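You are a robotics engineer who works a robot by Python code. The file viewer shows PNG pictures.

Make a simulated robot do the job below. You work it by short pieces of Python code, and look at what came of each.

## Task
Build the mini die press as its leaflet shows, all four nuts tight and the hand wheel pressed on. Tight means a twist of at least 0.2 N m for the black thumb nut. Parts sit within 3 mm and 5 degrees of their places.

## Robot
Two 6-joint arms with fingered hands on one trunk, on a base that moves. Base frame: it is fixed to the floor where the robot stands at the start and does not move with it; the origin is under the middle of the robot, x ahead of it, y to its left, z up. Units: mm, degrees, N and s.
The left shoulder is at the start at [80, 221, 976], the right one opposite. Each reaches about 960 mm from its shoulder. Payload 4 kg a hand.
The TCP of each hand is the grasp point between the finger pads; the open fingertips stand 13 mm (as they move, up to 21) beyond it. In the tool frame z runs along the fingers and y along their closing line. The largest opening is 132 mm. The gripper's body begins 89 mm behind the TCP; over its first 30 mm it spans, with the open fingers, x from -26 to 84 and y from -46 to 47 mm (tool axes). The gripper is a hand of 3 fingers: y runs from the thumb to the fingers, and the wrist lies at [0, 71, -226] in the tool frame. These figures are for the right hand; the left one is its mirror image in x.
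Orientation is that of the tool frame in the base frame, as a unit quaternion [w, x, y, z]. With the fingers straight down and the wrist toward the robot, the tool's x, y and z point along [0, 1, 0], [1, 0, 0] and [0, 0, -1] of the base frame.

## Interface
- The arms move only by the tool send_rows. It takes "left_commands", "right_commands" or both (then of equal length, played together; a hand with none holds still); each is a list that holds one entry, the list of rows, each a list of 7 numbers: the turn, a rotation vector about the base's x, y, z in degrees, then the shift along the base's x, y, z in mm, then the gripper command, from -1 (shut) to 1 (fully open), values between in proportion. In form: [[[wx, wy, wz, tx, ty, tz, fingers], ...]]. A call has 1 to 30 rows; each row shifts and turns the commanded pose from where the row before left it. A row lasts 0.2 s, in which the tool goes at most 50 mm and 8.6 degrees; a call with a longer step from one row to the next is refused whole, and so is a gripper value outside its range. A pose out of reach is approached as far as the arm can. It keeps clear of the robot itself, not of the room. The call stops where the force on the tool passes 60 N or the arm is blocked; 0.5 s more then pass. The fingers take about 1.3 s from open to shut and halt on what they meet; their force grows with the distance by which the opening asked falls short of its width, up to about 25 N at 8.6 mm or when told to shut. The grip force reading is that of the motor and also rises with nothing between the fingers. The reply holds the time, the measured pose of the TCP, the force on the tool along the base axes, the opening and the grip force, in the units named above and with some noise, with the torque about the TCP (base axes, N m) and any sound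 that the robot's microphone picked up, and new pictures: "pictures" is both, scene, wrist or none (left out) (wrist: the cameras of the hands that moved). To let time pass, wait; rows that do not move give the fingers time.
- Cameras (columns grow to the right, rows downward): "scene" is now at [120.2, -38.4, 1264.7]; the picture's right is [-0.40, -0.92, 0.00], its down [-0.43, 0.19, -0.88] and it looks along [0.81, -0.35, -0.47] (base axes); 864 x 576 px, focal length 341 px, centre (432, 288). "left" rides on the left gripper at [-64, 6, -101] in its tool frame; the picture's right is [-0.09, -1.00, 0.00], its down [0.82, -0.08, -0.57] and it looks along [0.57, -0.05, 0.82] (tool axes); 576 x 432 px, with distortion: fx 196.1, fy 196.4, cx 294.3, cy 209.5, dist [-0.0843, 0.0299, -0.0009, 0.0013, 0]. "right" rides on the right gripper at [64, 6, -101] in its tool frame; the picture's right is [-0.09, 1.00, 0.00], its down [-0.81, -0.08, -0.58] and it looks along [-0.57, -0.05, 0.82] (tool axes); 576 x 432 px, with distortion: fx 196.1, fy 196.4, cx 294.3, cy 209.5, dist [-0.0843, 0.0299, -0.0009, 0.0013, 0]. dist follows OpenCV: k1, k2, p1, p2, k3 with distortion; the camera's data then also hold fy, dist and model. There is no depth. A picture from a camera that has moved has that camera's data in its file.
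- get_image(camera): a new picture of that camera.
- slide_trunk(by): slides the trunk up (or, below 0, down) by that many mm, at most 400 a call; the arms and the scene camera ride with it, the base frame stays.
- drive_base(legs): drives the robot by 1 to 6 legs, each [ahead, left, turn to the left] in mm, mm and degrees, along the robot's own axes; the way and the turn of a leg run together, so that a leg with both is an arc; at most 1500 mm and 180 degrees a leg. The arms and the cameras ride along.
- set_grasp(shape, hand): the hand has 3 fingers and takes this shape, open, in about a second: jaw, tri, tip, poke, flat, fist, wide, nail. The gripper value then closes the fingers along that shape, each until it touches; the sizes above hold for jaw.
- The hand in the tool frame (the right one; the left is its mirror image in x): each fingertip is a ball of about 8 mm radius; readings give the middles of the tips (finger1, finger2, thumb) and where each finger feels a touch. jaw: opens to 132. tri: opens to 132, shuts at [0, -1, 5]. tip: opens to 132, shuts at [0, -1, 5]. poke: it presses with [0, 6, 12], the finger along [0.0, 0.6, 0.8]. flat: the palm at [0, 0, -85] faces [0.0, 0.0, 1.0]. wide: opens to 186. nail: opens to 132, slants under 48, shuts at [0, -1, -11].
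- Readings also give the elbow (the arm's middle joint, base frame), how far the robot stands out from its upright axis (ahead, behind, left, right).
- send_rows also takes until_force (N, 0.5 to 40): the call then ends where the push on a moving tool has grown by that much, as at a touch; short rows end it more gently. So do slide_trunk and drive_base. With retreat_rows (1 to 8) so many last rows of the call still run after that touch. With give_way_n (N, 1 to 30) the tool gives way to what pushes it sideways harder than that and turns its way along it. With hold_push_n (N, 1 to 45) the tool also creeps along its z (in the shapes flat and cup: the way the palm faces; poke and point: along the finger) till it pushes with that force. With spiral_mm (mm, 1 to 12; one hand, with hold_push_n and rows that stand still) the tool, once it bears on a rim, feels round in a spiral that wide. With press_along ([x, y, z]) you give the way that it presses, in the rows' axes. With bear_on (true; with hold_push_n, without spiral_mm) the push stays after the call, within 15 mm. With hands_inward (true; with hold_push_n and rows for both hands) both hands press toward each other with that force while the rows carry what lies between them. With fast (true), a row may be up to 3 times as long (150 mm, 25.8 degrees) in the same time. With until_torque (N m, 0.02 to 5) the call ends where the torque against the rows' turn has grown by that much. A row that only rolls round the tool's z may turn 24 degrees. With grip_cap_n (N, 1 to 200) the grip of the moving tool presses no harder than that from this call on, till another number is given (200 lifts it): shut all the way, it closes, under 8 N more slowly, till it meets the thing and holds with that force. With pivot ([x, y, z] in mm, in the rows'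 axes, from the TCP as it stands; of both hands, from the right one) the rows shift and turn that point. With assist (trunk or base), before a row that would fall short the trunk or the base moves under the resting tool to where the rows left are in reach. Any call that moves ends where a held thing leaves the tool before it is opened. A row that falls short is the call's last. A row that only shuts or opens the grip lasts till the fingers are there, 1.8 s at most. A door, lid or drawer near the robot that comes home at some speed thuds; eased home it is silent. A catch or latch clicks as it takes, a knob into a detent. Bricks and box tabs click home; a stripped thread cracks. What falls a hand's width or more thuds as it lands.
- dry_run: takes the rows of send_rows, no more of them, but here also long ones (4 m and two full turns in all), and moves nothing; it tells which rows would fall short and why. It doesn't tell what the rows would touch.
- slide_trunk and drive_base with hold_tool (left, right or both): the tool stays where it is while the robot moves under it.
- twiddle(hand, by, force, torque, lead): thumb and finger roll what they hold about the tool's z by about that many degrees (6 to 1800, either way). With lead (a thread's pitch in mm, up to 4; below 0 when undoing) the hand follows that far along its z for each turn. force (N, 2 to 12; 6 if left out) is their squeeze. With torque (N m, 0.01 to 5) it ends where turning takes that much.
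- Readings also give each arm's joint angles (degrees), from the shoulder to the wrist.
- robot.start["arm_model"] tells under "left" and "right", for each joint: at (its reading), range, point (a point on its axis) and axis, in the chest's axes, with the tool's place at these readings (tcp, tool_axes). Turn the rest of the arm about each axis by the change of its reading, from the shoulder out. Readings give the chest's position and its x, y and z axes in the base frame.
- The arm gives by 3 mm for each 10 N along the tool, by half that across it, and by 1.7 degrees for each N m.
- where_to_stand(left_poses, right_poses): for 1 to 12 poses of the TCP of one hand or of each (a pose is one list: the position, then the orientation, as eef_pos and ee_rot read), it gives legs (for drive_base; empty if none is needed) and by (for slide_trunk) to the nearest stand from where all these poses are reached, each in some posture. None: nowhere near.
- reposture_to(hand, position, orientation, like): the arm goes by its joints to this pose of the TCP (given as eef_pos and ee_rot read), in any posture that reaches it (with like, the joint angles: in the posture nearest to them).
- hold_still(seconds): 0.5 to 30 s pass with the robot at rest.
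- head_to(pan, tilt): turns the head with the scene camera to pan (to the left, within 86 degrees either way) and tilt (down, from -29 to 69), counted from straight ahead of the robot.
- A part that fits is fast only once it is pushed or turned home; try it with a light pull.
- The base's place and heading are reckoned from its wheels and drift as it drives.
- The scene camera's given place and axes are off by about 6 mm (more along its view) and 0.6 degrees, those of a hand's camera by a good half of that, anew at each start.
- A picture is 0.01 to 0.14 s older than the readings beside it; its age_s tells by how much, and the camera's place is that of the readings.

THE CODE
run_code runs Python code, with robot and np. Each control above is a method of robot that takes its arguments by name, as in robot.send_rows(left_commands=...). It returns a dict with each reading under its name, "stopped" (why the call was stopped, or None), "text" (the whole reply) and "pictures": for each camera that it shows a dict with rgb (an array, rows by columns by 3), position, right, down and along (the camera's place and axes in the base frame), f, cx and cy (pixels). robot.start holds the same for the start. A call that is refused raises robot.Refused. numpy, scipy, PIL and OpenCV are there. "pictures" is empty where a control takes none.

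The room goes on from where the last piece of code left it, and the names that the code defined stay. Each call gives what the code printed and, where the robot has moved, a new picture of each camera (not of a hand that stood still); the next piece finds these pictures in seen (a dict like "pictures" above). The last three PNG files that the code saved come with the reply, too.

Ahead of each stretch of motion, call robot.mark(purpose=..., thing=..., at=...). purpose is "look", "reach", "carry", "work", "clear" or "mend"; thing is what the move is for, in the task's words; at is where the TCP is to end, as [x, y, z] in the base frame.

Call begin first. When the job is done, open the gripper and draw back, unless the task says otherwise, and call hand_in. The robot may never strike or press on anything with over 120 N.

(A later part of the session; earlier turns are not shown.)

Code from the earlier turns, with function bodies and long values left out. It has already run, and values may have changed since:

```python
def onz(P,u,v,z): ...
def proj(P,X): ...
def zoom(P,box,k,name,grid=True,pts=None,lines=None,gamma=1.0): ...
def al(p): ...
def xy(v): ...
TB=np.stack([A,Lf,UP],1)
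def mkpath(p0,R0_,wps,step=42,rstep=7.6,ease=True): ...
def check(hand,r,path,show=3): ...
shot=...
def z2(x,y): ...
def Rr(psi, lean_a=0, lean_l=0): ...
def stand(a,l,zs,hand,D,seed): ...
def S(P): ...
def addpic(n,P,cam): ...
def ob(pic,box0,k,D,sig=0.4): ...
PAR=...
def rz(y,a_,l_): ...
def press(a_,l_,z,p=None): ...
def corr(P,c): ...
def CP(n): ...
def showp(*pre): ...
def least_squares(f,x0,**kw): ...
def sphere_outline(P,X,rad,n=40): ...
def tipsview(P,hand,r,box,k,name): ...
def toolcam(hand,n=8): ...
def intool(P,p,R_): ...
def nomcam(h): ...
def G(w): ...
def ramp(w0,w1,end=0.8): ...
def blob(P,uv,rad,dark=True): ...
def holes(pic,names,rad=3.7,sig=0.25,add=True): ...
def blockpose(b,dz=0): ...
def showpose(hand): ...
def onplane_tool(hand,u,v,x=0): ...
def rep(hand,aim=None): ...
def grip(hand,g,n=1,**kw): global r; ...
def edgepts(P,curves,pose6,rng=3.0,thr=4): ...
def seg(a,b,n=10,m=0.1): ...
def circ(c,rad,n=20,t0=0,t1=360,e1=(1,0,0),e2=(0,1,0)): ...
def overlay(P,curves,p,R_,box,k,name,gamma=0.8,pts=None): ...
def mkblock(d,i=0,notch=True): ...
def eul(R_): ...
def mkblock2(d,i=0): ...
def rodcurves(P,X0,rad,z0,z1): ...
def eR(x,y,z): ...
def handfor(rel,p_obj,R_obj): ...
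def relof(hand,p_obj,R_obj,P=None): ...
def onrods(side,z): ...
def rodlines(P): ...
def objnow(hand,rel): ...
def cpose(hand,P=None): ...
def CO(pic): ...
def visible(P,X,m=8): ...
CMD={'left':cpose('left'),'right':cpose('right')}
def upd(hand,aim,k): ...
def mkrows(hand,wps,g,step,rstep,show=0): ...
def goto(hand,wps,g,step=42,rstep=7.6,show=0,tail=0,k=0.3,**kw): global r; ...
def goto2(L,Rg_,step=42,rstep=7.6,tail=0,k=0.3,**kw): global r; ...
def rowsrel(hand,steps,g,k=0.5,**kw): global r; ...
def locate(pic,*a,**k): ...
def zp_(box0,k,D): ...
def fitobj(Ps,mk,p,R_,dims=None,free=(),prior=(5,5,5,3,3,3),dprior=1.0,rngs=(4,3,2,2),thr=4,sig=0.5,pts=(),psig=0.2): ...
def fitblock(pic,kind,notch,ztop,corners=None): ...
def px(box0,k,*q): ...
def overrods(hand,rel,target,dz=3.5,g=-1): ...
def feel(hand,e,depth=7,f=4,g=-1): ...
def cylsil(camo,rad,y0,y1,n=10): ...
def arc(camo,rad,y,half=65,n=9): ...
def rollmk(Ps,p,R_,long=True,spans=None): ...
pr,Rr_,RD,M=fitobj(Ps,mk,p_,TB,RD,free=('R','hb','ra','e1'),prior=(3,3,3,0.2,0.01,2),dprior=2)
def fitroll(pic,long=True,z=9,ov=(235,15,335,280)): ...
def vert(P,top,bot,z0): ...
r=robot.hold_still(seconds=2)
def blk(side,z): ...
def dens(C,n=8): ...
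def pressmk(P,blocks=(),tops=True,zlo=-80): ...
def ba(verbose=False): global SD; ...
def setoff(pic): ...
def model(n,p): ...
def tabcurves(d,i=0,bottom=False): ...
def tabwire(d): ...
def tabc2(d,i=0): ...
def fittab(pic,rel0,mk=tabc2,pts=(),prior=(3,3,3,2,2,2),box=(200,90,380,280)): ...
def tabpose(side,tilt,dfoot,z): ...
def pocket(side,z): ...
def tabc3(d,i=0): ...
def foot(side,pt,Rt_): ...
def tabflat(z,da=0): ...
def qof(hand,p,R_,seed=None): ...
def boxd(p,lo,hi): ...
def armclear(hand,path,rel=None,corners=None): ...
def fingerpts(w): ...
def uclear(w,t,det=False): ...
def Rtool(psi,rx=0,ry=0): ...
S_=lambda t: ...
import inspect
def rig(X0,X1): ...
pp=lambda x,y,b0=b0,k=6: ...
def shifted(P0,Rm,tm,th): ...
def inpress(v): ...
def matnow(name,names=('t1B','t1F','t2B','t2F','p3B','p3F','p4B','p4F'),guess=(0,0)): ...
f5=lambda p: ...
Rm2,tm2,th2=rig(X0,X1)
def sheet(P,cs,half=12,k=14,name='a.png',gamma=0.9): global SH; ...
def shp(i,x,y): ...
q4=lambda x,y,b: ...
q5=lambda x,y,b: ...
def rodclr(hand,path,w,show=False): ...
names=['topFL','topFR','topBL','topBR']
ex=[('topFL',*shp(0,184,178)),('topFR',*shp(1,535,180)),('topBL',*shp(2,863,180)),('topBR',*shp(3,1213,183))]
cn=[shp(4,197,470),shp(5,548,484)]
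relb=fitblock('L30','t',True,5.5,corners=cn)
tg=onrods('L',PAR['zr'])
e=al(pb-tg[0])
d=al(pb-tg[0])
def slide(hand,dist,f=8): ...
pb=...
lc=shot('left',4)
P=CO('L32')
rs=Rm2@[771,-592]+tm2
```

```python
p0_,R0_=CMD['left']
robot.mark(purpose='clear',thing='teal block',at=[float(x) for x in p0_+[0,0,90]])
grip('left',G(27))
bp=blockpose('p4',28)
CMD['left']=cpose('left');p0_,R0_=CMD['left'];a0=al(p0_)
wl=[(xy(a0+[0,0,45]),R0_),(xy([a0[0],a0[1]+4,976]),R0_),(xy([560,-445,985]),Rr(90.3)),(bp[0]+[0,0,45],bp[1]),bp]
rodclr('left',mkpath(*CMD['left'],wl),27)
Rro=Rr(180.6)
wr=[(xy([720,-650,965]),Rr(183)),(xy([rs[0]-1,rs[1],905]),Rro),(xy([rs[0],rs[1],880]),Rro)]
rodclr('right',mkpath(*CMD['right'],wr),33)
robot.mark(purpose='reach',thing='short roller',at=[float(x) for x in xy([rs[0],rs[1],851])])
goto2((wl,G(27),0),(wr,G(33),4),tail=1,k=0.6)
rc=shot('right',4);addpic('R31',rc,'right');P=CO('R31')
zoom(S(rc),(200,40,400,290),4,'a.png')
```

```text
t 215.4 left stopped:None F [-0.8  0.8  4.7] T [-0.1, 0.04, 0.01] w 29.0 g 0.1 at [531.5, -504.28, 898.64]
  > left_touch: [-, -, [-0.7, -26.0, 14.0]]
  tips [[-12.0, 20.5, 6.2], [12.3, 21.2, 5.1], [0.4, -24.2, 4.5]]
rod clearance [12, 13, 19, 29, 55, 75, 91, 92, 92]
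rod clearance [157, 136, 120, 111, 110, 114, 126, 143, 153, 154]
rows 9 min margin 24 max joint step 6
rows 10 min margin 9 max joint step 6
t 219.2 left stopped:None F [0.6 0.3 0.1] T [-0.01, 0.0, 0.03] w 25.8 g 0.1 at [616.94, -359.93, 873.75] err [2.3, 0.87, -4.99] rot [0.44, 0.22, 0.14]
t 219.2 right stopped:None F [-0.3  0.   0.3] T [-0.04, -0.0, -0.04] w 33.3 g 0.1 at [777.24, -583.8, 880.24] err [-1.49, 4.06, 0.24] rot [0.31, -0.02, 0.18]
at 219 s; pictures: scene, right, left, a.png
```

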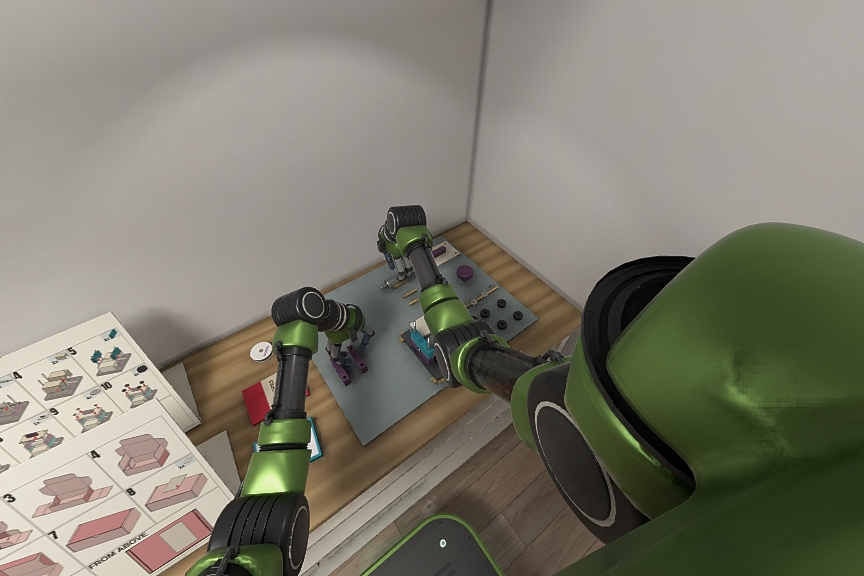

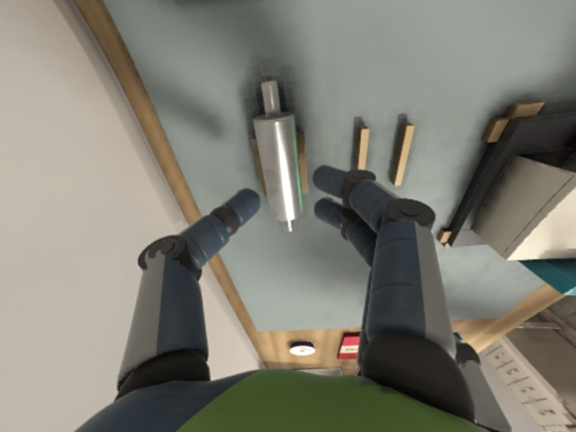

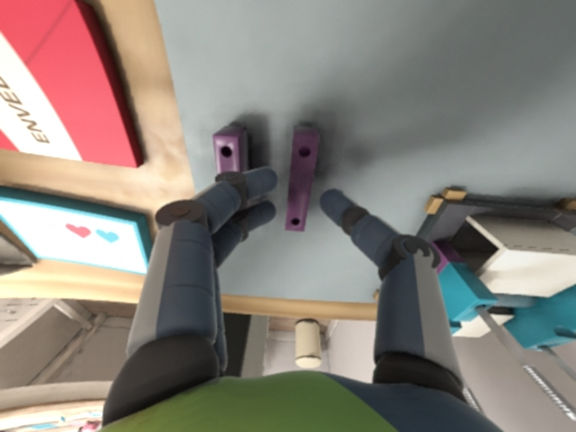

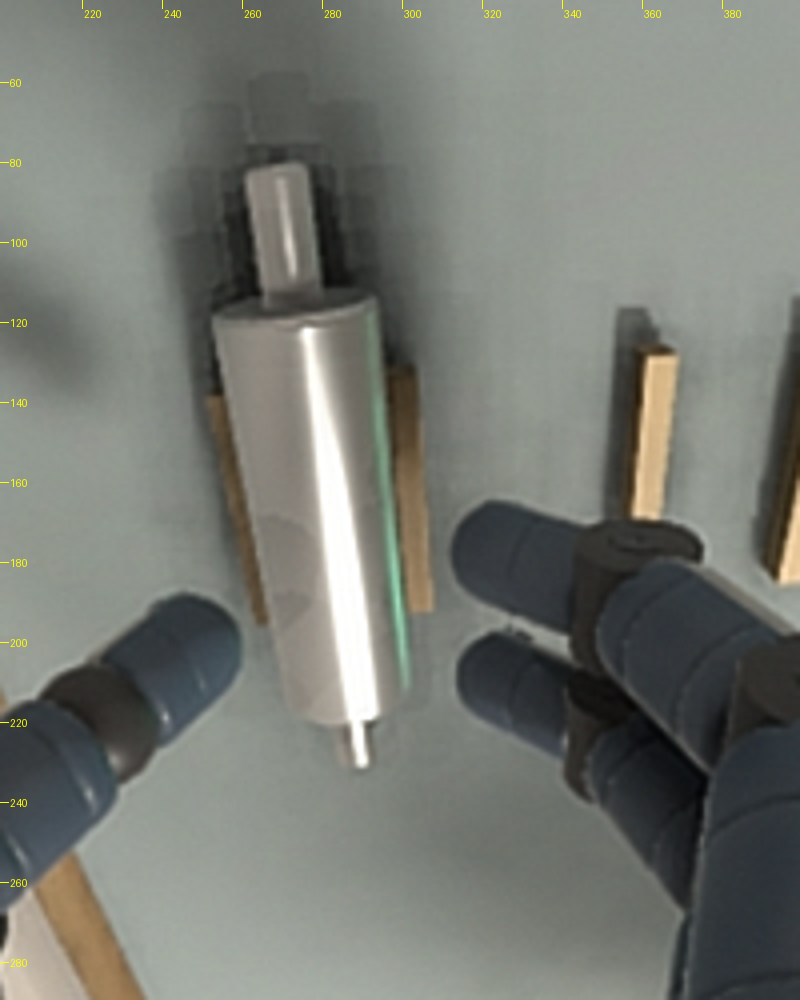

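```python
P=CO('R31');p_=xy([rs[0],rs[1],843.5]);R0r=eR(0,0,0.6)
mk=rollmk([P],p_,R0r,False,[(-38,38)])
pr,Rr_,d,M=fitobj([P],mk,p_,R0r,RD,prior=(4,4,1.5,0.3,0.01,2),rngs=(7,4,3,2))
overlay(P,mk(d,0),pr,Rr_,(235,60,335,250),6,'a.png');print(al(pr),eul(Rr_))
```

```text
fit n=67 med 0.14px dx [4.28, -0.42, -3.03, -0.53, 0.0, -0.2] sd [0.09, 0.17, 0.42, 0.44, 0.01, 0.12] {} []
[ 783.  -588.2  840.5] [-0.53, -0.0, 0.4]
at 219 s; pictures: a.png
```

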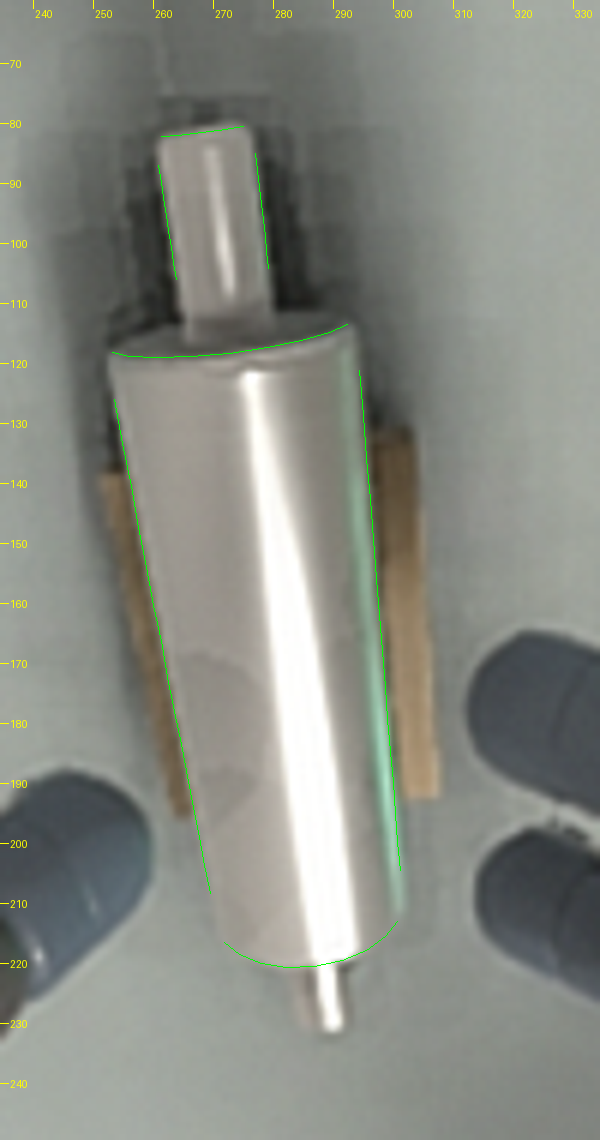

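```python
pr_=al(pr);Rro=Rr(180.4)
goto('right',[(xy([pr_[0],pr_[1],868]),Rro),(xy([pr_[0],pr_[1],853]),Rro)],G(33),step=12,k=0.6)
p_=al(cpose('right')[0]);c_=(pr_-p_)[:2]*0.7
rowsrel('right',[(c_[0],c_[1],-1.5)]+[(0,0,-1.5)]*7,G(33),until_force=2.5)
print(al(cpose('right')[0])-pr_)
```

```text
t 220.5 right stopped:None F [ 0.5  0.5 -0.2] T [0.01, -0.0, 0.0] w 33.3 g 0.1 at [783.03, -585.78, 851.87] err [0.01, 2.46, -1.13] rot [0.25, -0.08, 0.3]
t 222.4 right stopped:stopped in row 7 (right hand): the force on the tool changed by as much as was asked; the commanded pose now lies on the row's line, as far along as the tool got F [-1.   1.2  1.9] T [0.02, 0.02, -0.01] w 33.7 g 0.0 at [783.65, -587.24, 846.22] err [0.63, 1.25, 5.9] rot [0.14, -0.01, 0.16]
  > right_touch: [[11.8, 19.5, 9.1], [-10.5, 20.3, 11.0], -]
  > stopped in row 7 (right hand): the force on the tool changed by as much as was asked; the commanded pose now lies on the row's line, as far along as the tool got
[0.6 1.  5.7]
at 222 s; pictures: scene, right
```

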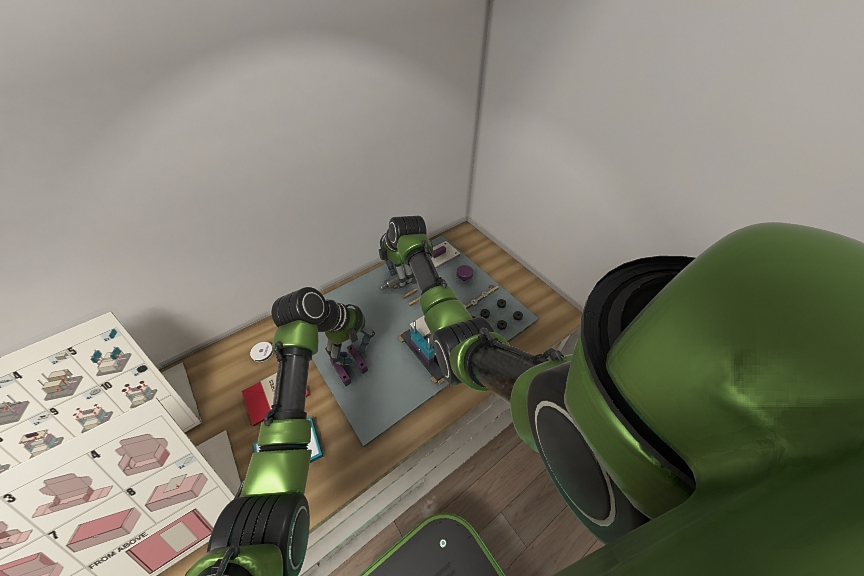

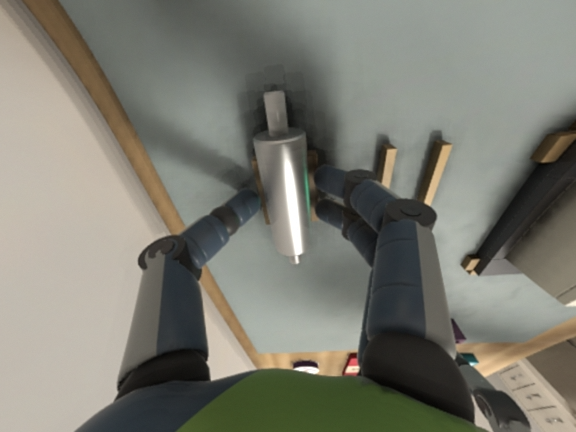

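```python
rowsrel('right',[(-0.3,-0.6,1.8)],G(33))
grip('right',-1)
robot.mark(purpose='carry',thing='short roller',at=[float(x) for x in xy(press(0,0,910))])
rowsrel('right',[(0,0,2),(0,0,4),(0,0,7),(0,0,10)],-1)
rc=shot('right',4);addpic('R32',rc,'right')
relr=fitroll('R32',long=False,z=8,ov=(235,60,335,290))
```

```text
t 223.2 right stopped:None F [ 0.   0.6 -0.2] T [0.01, -0.01, 0.03] w 32.9 g 0.1 at [783.14, -586.63, 847.6] err [-0.21, 1.21, -0.42] rot [-0.03, -0.06, 0.01]
t 224.7 right stopped:None F [-3.1 -0.3  2.9] T [-0.01, 0.1, -0.01] w 23.9 g 25.1 at [782.65, -586.36, 848.24]
  > right_touch: [[12.1, 17.5, 10.8], [-11.0, 17.9, 10.6], [0.1, -12.1, 3.4]]
  tips [[11.6, 20.5, 5.8], [-12.2, 20.0, 6.1], [-0.3, -18.3, 2.2]]
t 226.1 right stopped:None F [-0.2  0.4 -3.9] T [-0.03, 0.0, -0.01] w 23.9 g 25.2 at [783.02, -586.18, 869.79] err [-0.22, 1.06, -1.02] rot [-0.03, -0.09, 0.07]
  > right_touch: [[11.9, 14.6, 6.1], [-11.2, 15.2, 5.6], [0.3, -12.3, 3.9]]
fit n=56 med 0.13px dx [-0.21, -1.05, 0.97, -1.78, -0.0, -0.57] sd [0.11, 0.13, 0.27, 0.29, 0.01, 0.14] {} []
roller [ 782.8 -587.2  862.8] [-1.53, -0.18, 0.24] in tool [1.1 0.2 7. ]
at 226 s; pictures: scene, right, a.png
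```

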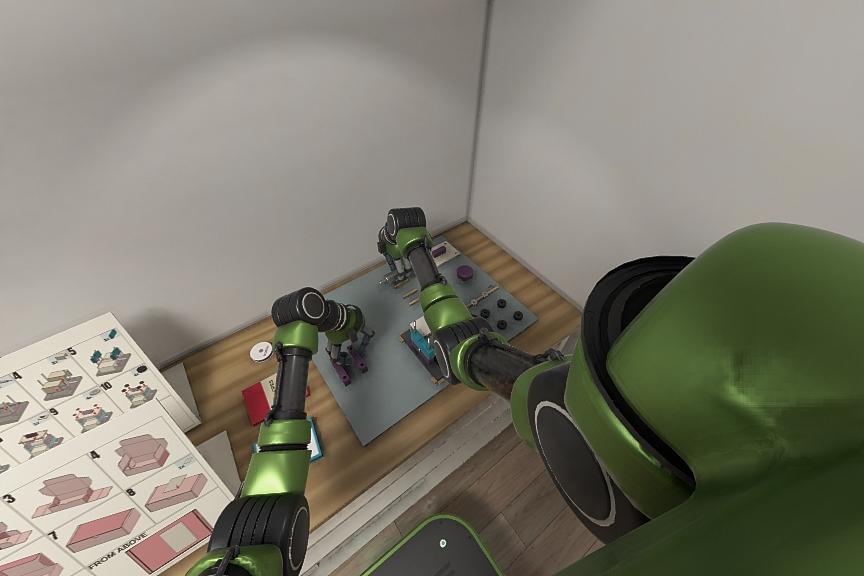

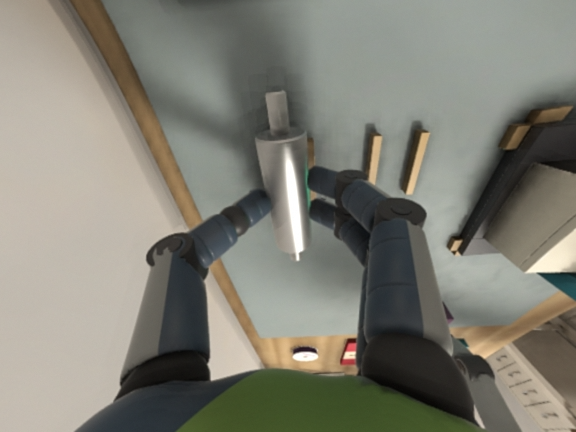

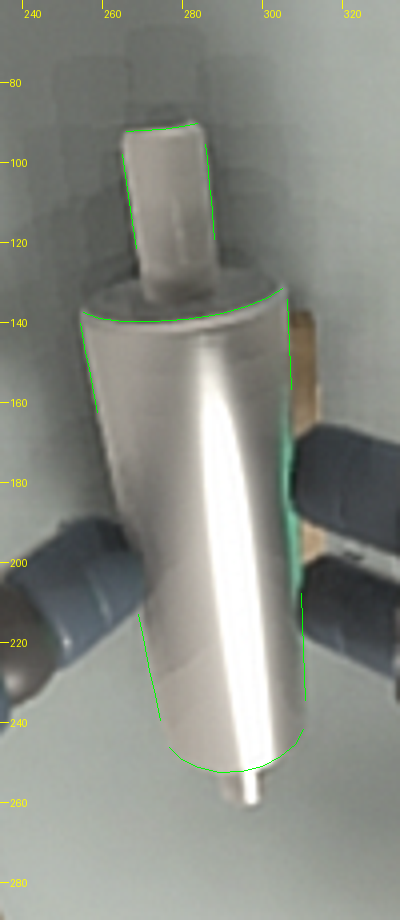

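```python
Rt=eR(0,0,PAR['yaw'])
hf=lambda a_,l_,z: handfor(relr,xy(press(a_,l_,z)),Rt)
wps=[(xy([776,-584,912]),Rr(180.5)),hf(150,-6,978),hf(35,0,984),hf(2,0,968),hf(0,0,927)]
path=mkpath(*CMD['right'],wps,36)
rodclr('right',path,24)
print([round(min(boxd(al(p_+R_@(relr[0]+relr[1]@[0,y,0])),model('ft'+n,PAR),model('top'+n,PAR))-3-rr for n in('FR','BR','FL','BL') for y,rr in((49,5),(-49,5),(30,14),(-30,14)))) for p_,R_ in mkpath(*CMD['right'],wps,12)])
goto('right',wps,-1,step=36,tail=1,k=0.6)
rc=shot('right',4);addpic('R33',rc,'right');P=CO('R33')
zoom(S(rc),(170,60,400,340),4,'b.png',lines=rodlines(P))
sheet(rc,[proj(P,xy(model(n,PAR)))[0] for n in names],half=14,k=12,name='c.png')
relr=fitroll('R33',long=False,z=7.5,ov=(235,60,335,290))
```

```text
rod clearance [160, 152, 137, 120, 104, 84, 63, 42, 38, 34, 25, 23]
[207, 206, 203, 200, 196, 189, 182, 174, 165, 156, 147, 137, 128, 118, 108, 97, 87, 76, 66, 55, 46, 37, 29, 23, 20, 18, 18, 19, 16, 16, 17, 17]
rows 12 min margin 4 max joint step 8
t 229.0 right stopped:None F [-0.8 -1.3 -3.8] T [0.01, -0.0, 0.0] w 23.4 g 25.3 at [529.88, -553.09, 934.81] err [-1.35, -3.31, 0.76] rot [0.0, 0.2, -0.5]
  > right_touch: [[11.9, 12.3, 6.2], [-11.5, 13.7, 6.2], [0.8, -13.2, 5.5]]
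fit n=55 med 0.17px dx [0.71, -1.49, -0.63, -2.73, 0.0, -0.63] sd [0.09, 0.16, 0.32, 0.31, 0.01, 0.11] {} []
roller [ 530.6 -554.3  926.6] [-0.95, 0.19, 0.05] in tool [ 1.5 -0.7  8.1]
at 229 s; pictures: scene, right, b.png, c.png, a.png
```

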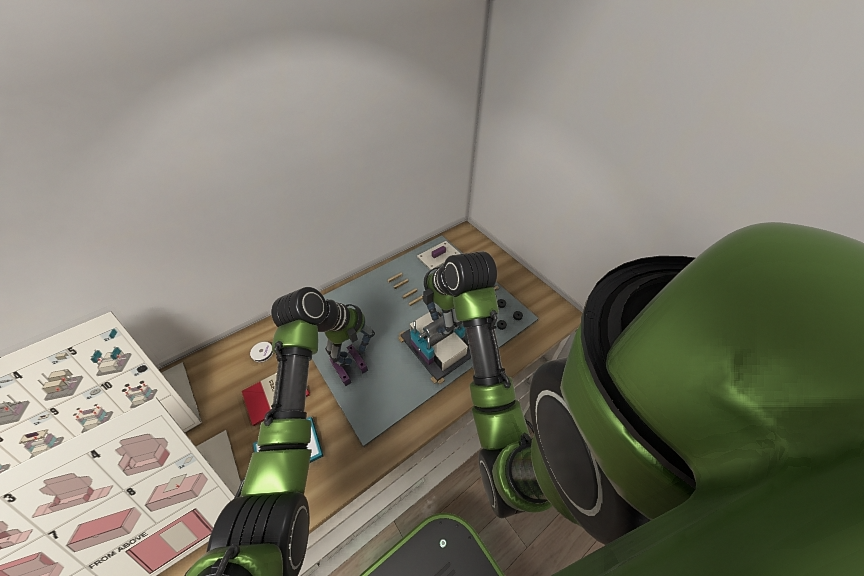

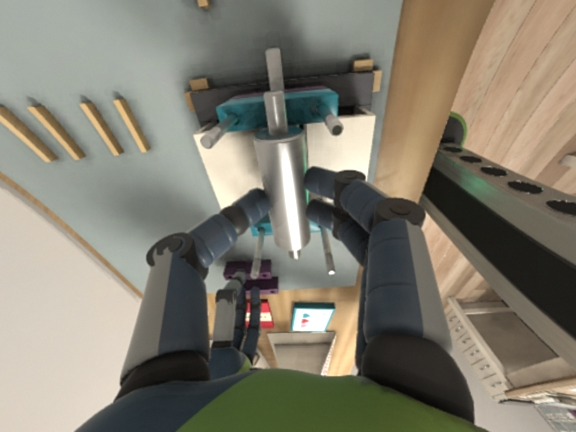

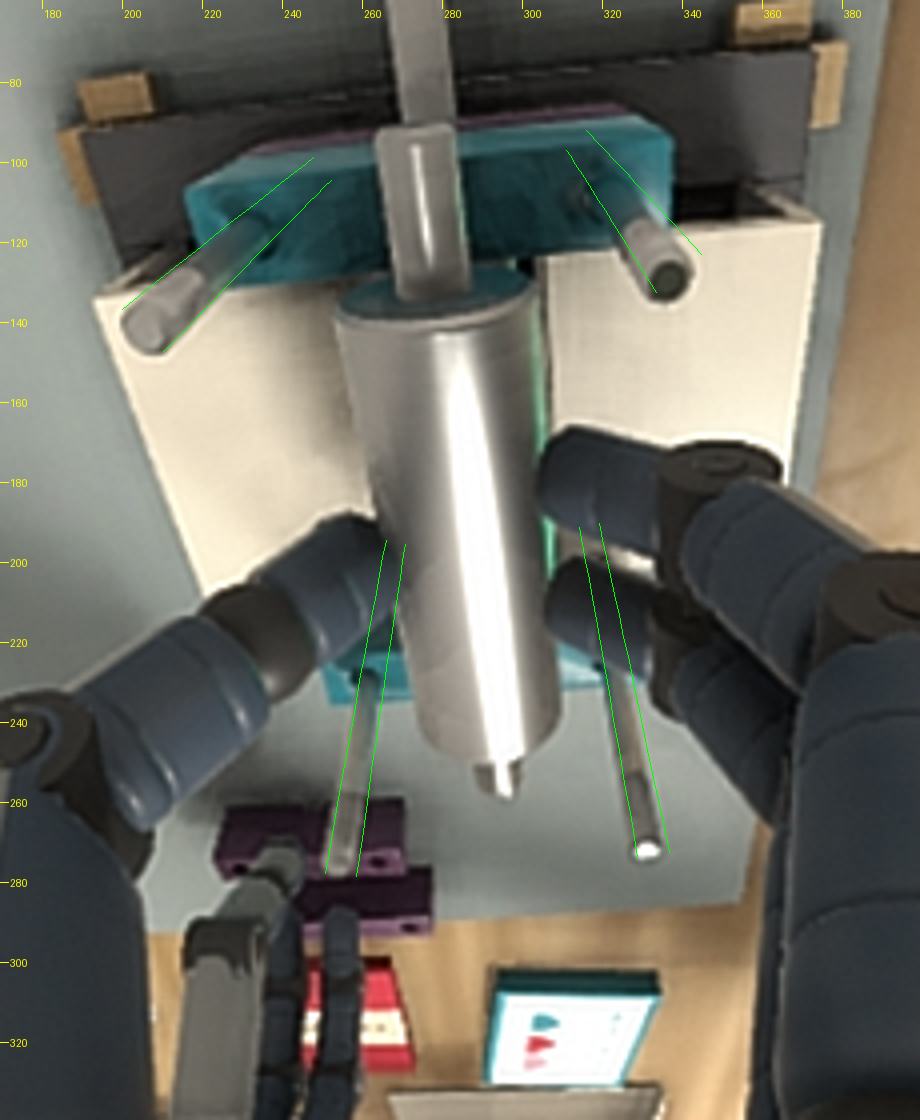

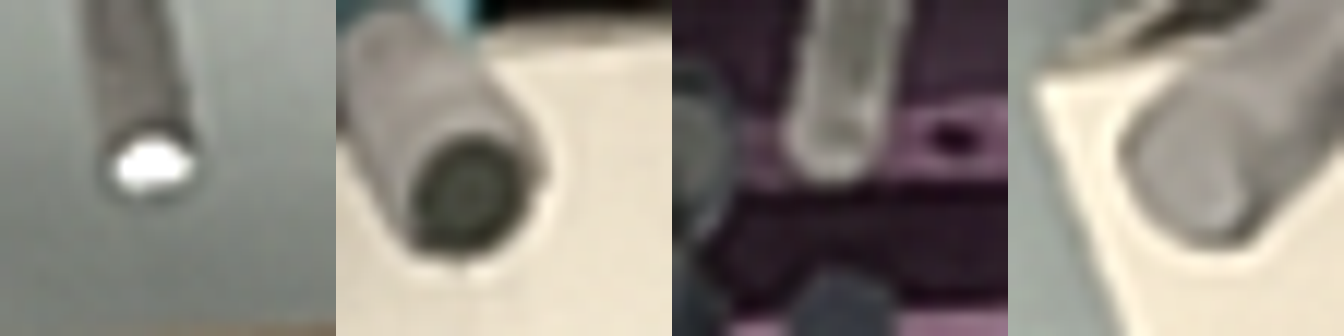

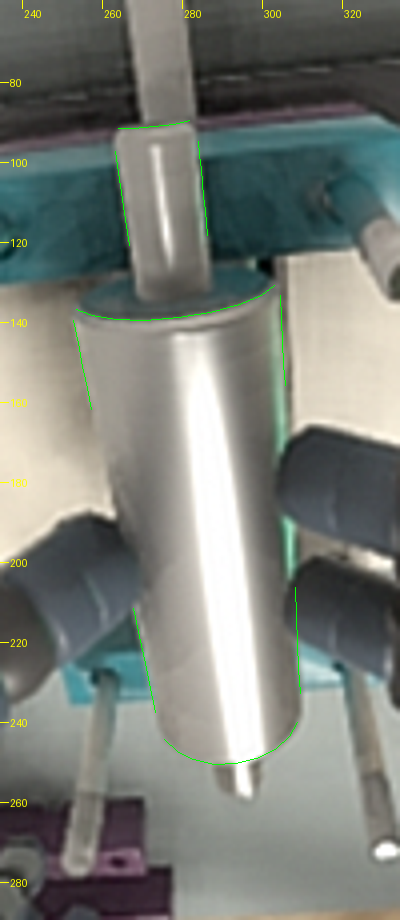

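```python
ex=[('topFL',*shp(0,151,164)),('topFR',*shp(1,469,195)),('topBL',*shp(2,833,157)),('topBR',*shp(3,1183,180))]
P=locate('R33',[],extra=ex,zprior=2)
print([inpress(al(onz(P,u,v,PAR['zr']))).tolist() for n,u,v in ex])
pb,Rb=objnow('right',relr);print(inpress(al(pb)))
goto('right',[hf(0,0,922),hf(0,0,918)],-1,step=6,k=0.7)
rc=shot('right',4);addpic('R34',rc,'right');P=CO('R34')
sheet(rc,[proj(P,xy(model(n,PAR)))[0] for n in names],half=14,k=12,name='c.png')
relr=fitroll('R34',long=False,z=8.2,ov=(235,60,335,290));pb,Rb=objnow('right',relr);print(inpress(al(pb)))
```

```text
locate R33 d [-0.9, -0.73, 1.73] OFF [0.72, 0.29, -0.99] res [0.1, -0.2, -0.1, -0.5, 0.1, 0.3, -0.0, 0.5]
[[-27.8, 49.1, 952.7], [-28.0, -48.6, 952.7], [27.9, 48.4, 952.7], [27.8, -49.0, 952.7]]
  obj [529.67, -555.04, 928.37] [-0.95, 0.19, 0.05]
[ -1.4  -4.4 928.4]
t 230.0 right stopped:None F [ 0.2 -0.2 -4.2] T [-0.02, -0.0, 0.0] w 23.4 g 25.4 at [529.89, -548.95, 928.09] err [-0.41, 0.58, 1.91] rot [-0.49, -0.02, -0.04]
  > right_touch: [[11.6, 13.6, 6.0], [-10.9, 13.1, 6.7], [0.2, -13.2, 5.2]]
fit n=58 med 0.10px dx [0.75, -1.37, -0.18, -2.5, 0.0, -0.54] sd [0.08, 0.13, 0.26, 0.28, 0.01, 0.1] {} []
roller [ 530.7 -550.   919.7] [-0.27, -0.01, 0.64] in tool [ 1.4 -0.7  8.4]
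  obj [530.66, -549.97, 919.66] [-0.27, -0.01, 0.64]
[ -0.4   0.6 919.7]
at 230 s; pictures: scene, right, c.png, a.png
```

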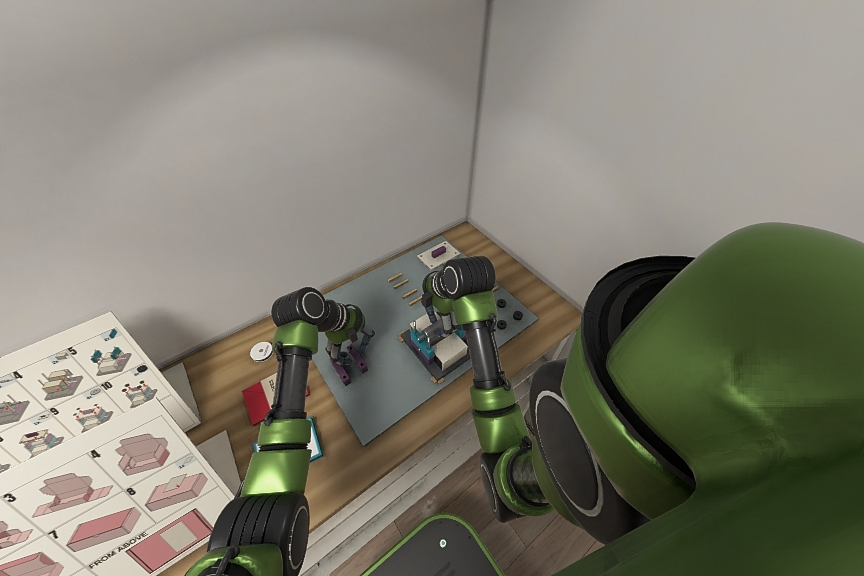

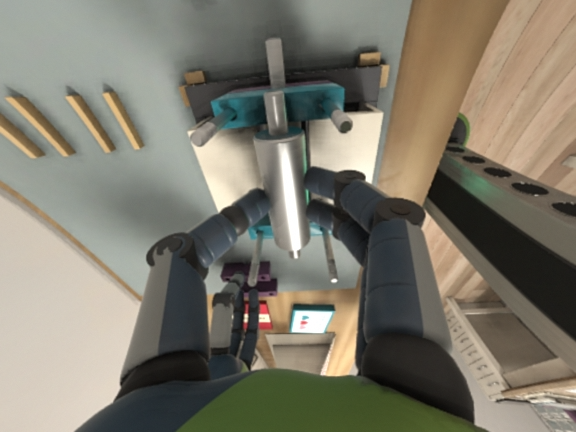

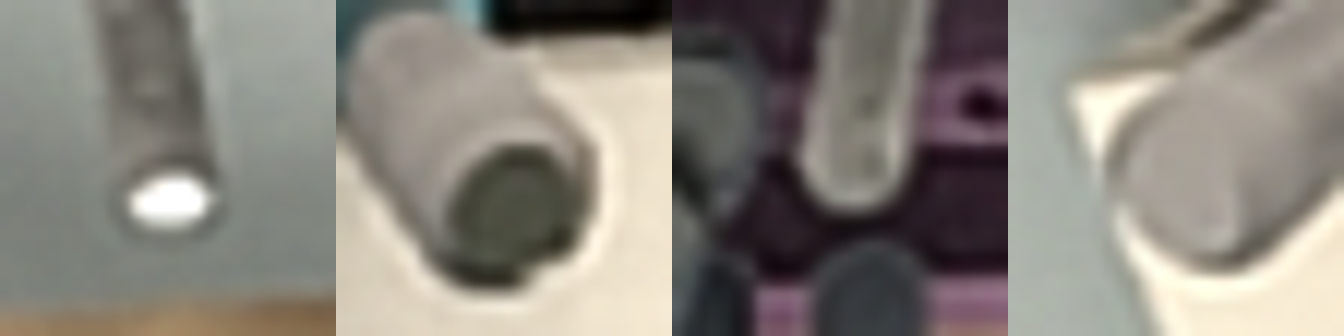

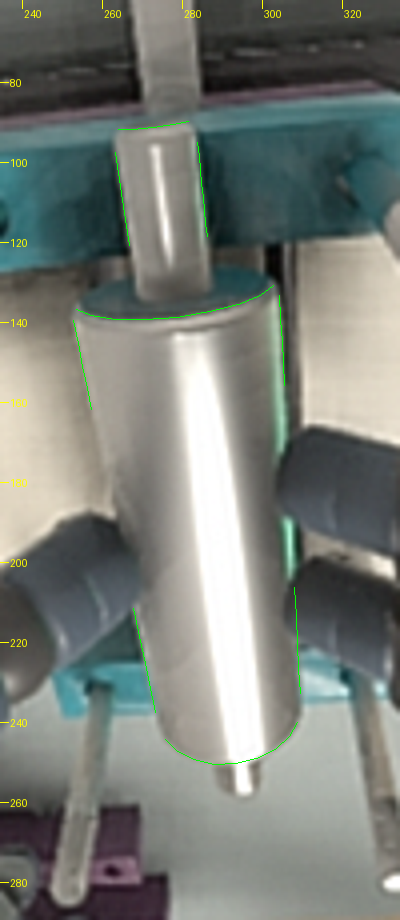

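```python
ex=[('topFL',*shp(0,168,202)),('topFR',*shp(1,514,208)),('topBL',*shp(2,851,190)),('topBR',*shp(3,1176,193))]
P=locate('R34',[],extra=ex,zprior=2)
pb,Rb=objnow('right',relr);e=inpress(al(pb));print(e)
c=-e[:2]*0.8
rowsrel('right',[(c[0],c[1],-1),(0,0,-2),(0,0,-3),(0,0,-3),(0,0,-3),(0,0,-2),(0,0,-2),(0,0,-2),(0,0,-2),(0,0,-2),(0,0,-2)],-1,until_force=4)
pb,Rb=objnow('right',relr);print(inpress(al(pb)))
rc=shot('right',4);addpic('R35',rc,'right');P=CO('R35')
_=fitroll('R35',long=False,z=8.2,ov=(215,60,355,290))
```

```text
locate R34 d [-0.07, -0.69, -0.79] OFF [0.65, -0.41, -1.77] res [0.5, -0.4, -0.1, -0.2, -0.0, 0.0, -0.1, 0.5]
  obj [530.59, -550.66, 918.87] [-0.27, -0.01, 0.64]
[ -0.4  -0.  918.9]
t 231.5 right stopped:stopped in row 5 (right hand): the force on the tool changed by as much as was asked; the commanded pose now lies on the row's line, as far along as the tool got F [-0.9 -1.9  2.4] T [-0.04, 0.01, -0.01] w 18.8 g 14.6 at [531.39, -549.59, 924.98] err [1.12, 0.23, 22.25] rot [-0.26, -0.11, -0.03]
  > right_touch: [[6.8, 11.6, 12.4], [-11.9, 11.8, 10.4], [-3.3, -11.7, 9.3]]
  > stopped in row 5 (right hand): the force on the tool changed by as much as was asked; the commanded pose now lies on the row's line, as far along as the tool got
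  obj [532.29, -550.67, 916.55] [-0.38, -0.12, 0.61]
[  1.3  -0.1 916.6]
fit n=55 med 0.30px dx [1.21, -0.57, -5.86, 3.14, 0.0, -0.66] sd [0.1, 0.13, 0.31, 0.41, 0.01, 0.14] {} []
roller [ 532.7 -549.7  910.9] [5.25, -0.08, 0.5] in tool [ 0.6 -1.2 14.1]
at 232 s; pictures: scene, right, a.png
```

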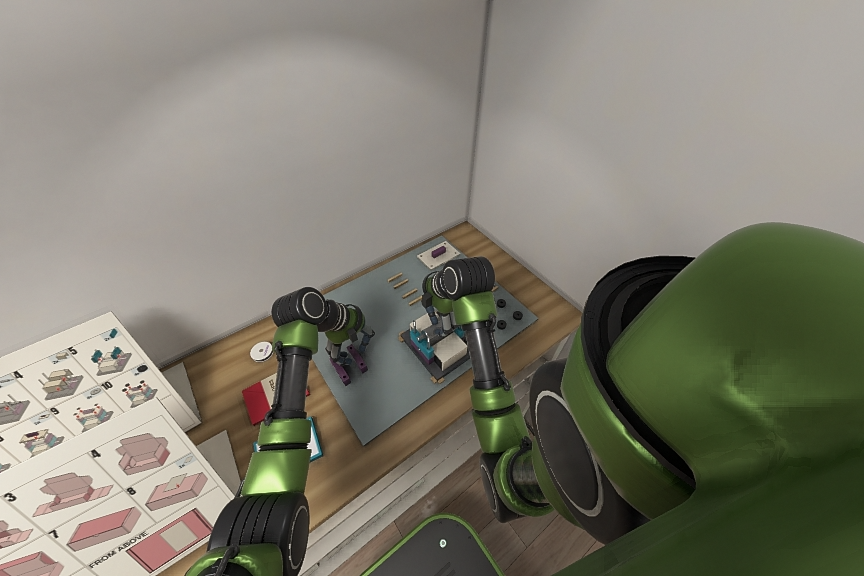

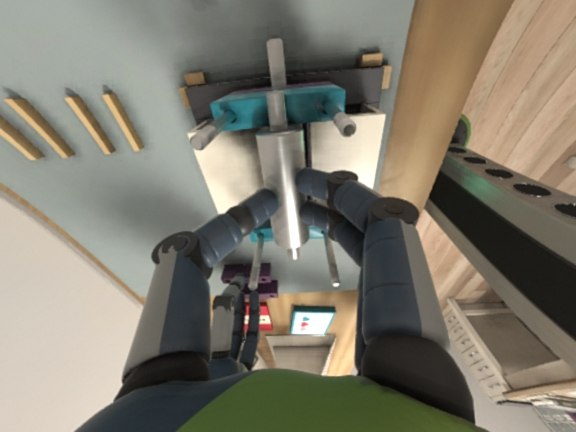

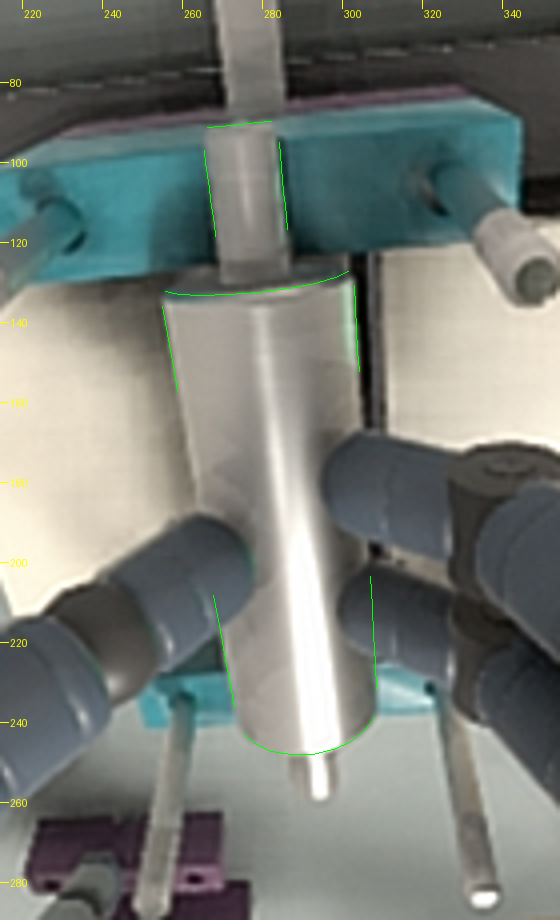

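```python
lc=shot('left',4);addpic('L33',lc,'left');sc=shot('scene',4)
zoom(S(lc),(420,200,576,400),6,'a.png',gamma=0.8);zoom(S(sc),(395,290,485,380),10,'b.png',gamma=0.8)
zoom(S(rc),(240,200,340,290),10,'c.png',gamma=0.9)
```

```text
at 232 s; pictures: a.png, b.png, c.png
```

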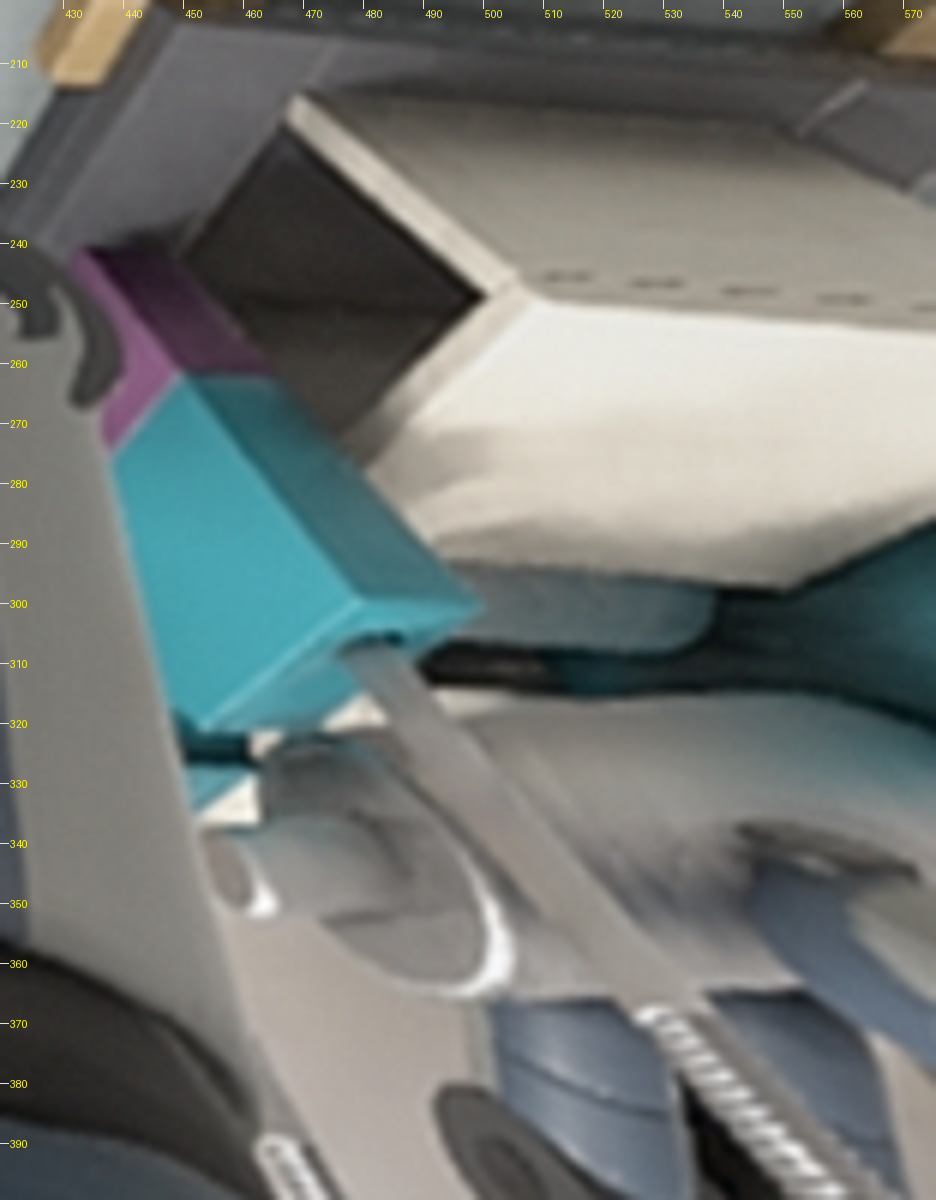

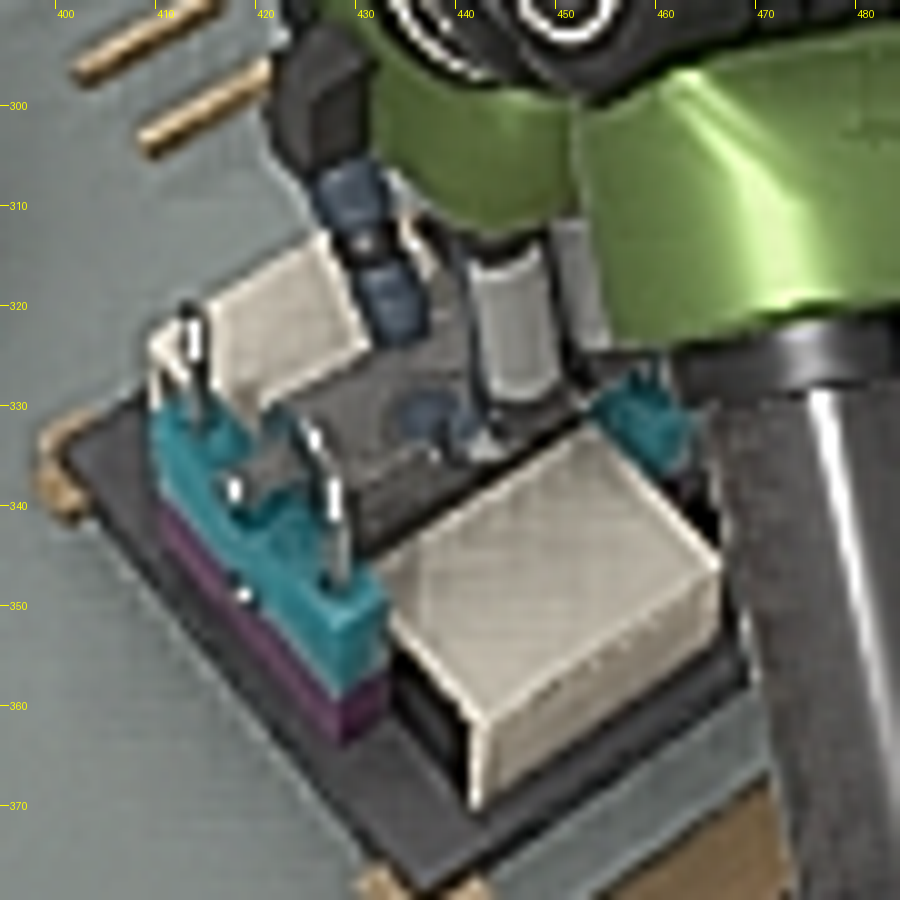

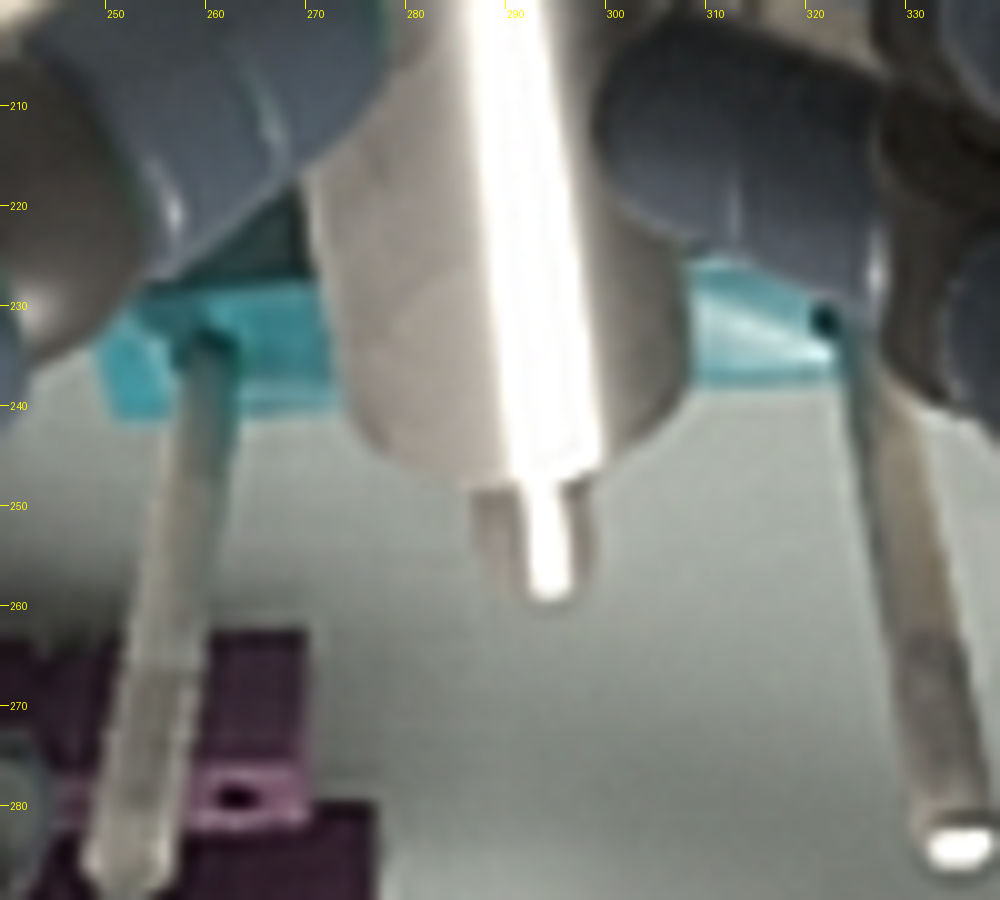

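```python
robot.mark(purpose='mend',thing='short roller',at=[float(x) for x in cpose('right')[0]+TB@[0,-4,-2]])
rowsrel('right',[(-0.3,-1,-0.3),(-0.3,-1,-0.3),(0,-1,-0.3),(0,-1,-0.3),(0,-0.7,-0.3)],-1,until_force=9)
rc=shot('right',4);addpic('R36',rc,'right');P=CO('R36')
lc=shot('left',4);zoom(S(lc),(420,230,576,400),5,'b.png',gamma=0.8)
_=fitroll('R36',long=False,z=15,ov=(215,60,355,290))
```

```text
t 233.1 right stopped:None F [0.3 2.1 6.4] T [0.01, -0.05, -0.02] w 17.6 g 5.3 at [530.43, -552.7, 924.1] err [-0.47, 1.62, 0.61] rot [0.43, -0.07, 0.25]
  > right_touch: [[9.3, 10.5, 10.8], [-12.5, 9.9, 7.4], [0.2, -10.6, 7.0]]
fit n=56 med 0.23px dx [1.33, 0.15, 0.19, 3.54, 0.0, -0.86] sd [0.09, 0.14, 0.31, 0.38, 0.01, 0.12] {} []
roller [ 531.8 -551.9  909.3] [6.09, -0.13, 0.55] in tool [-0.1 -1.3 14.8]
at 233 s; pictures: scene, b.png, a.png
```

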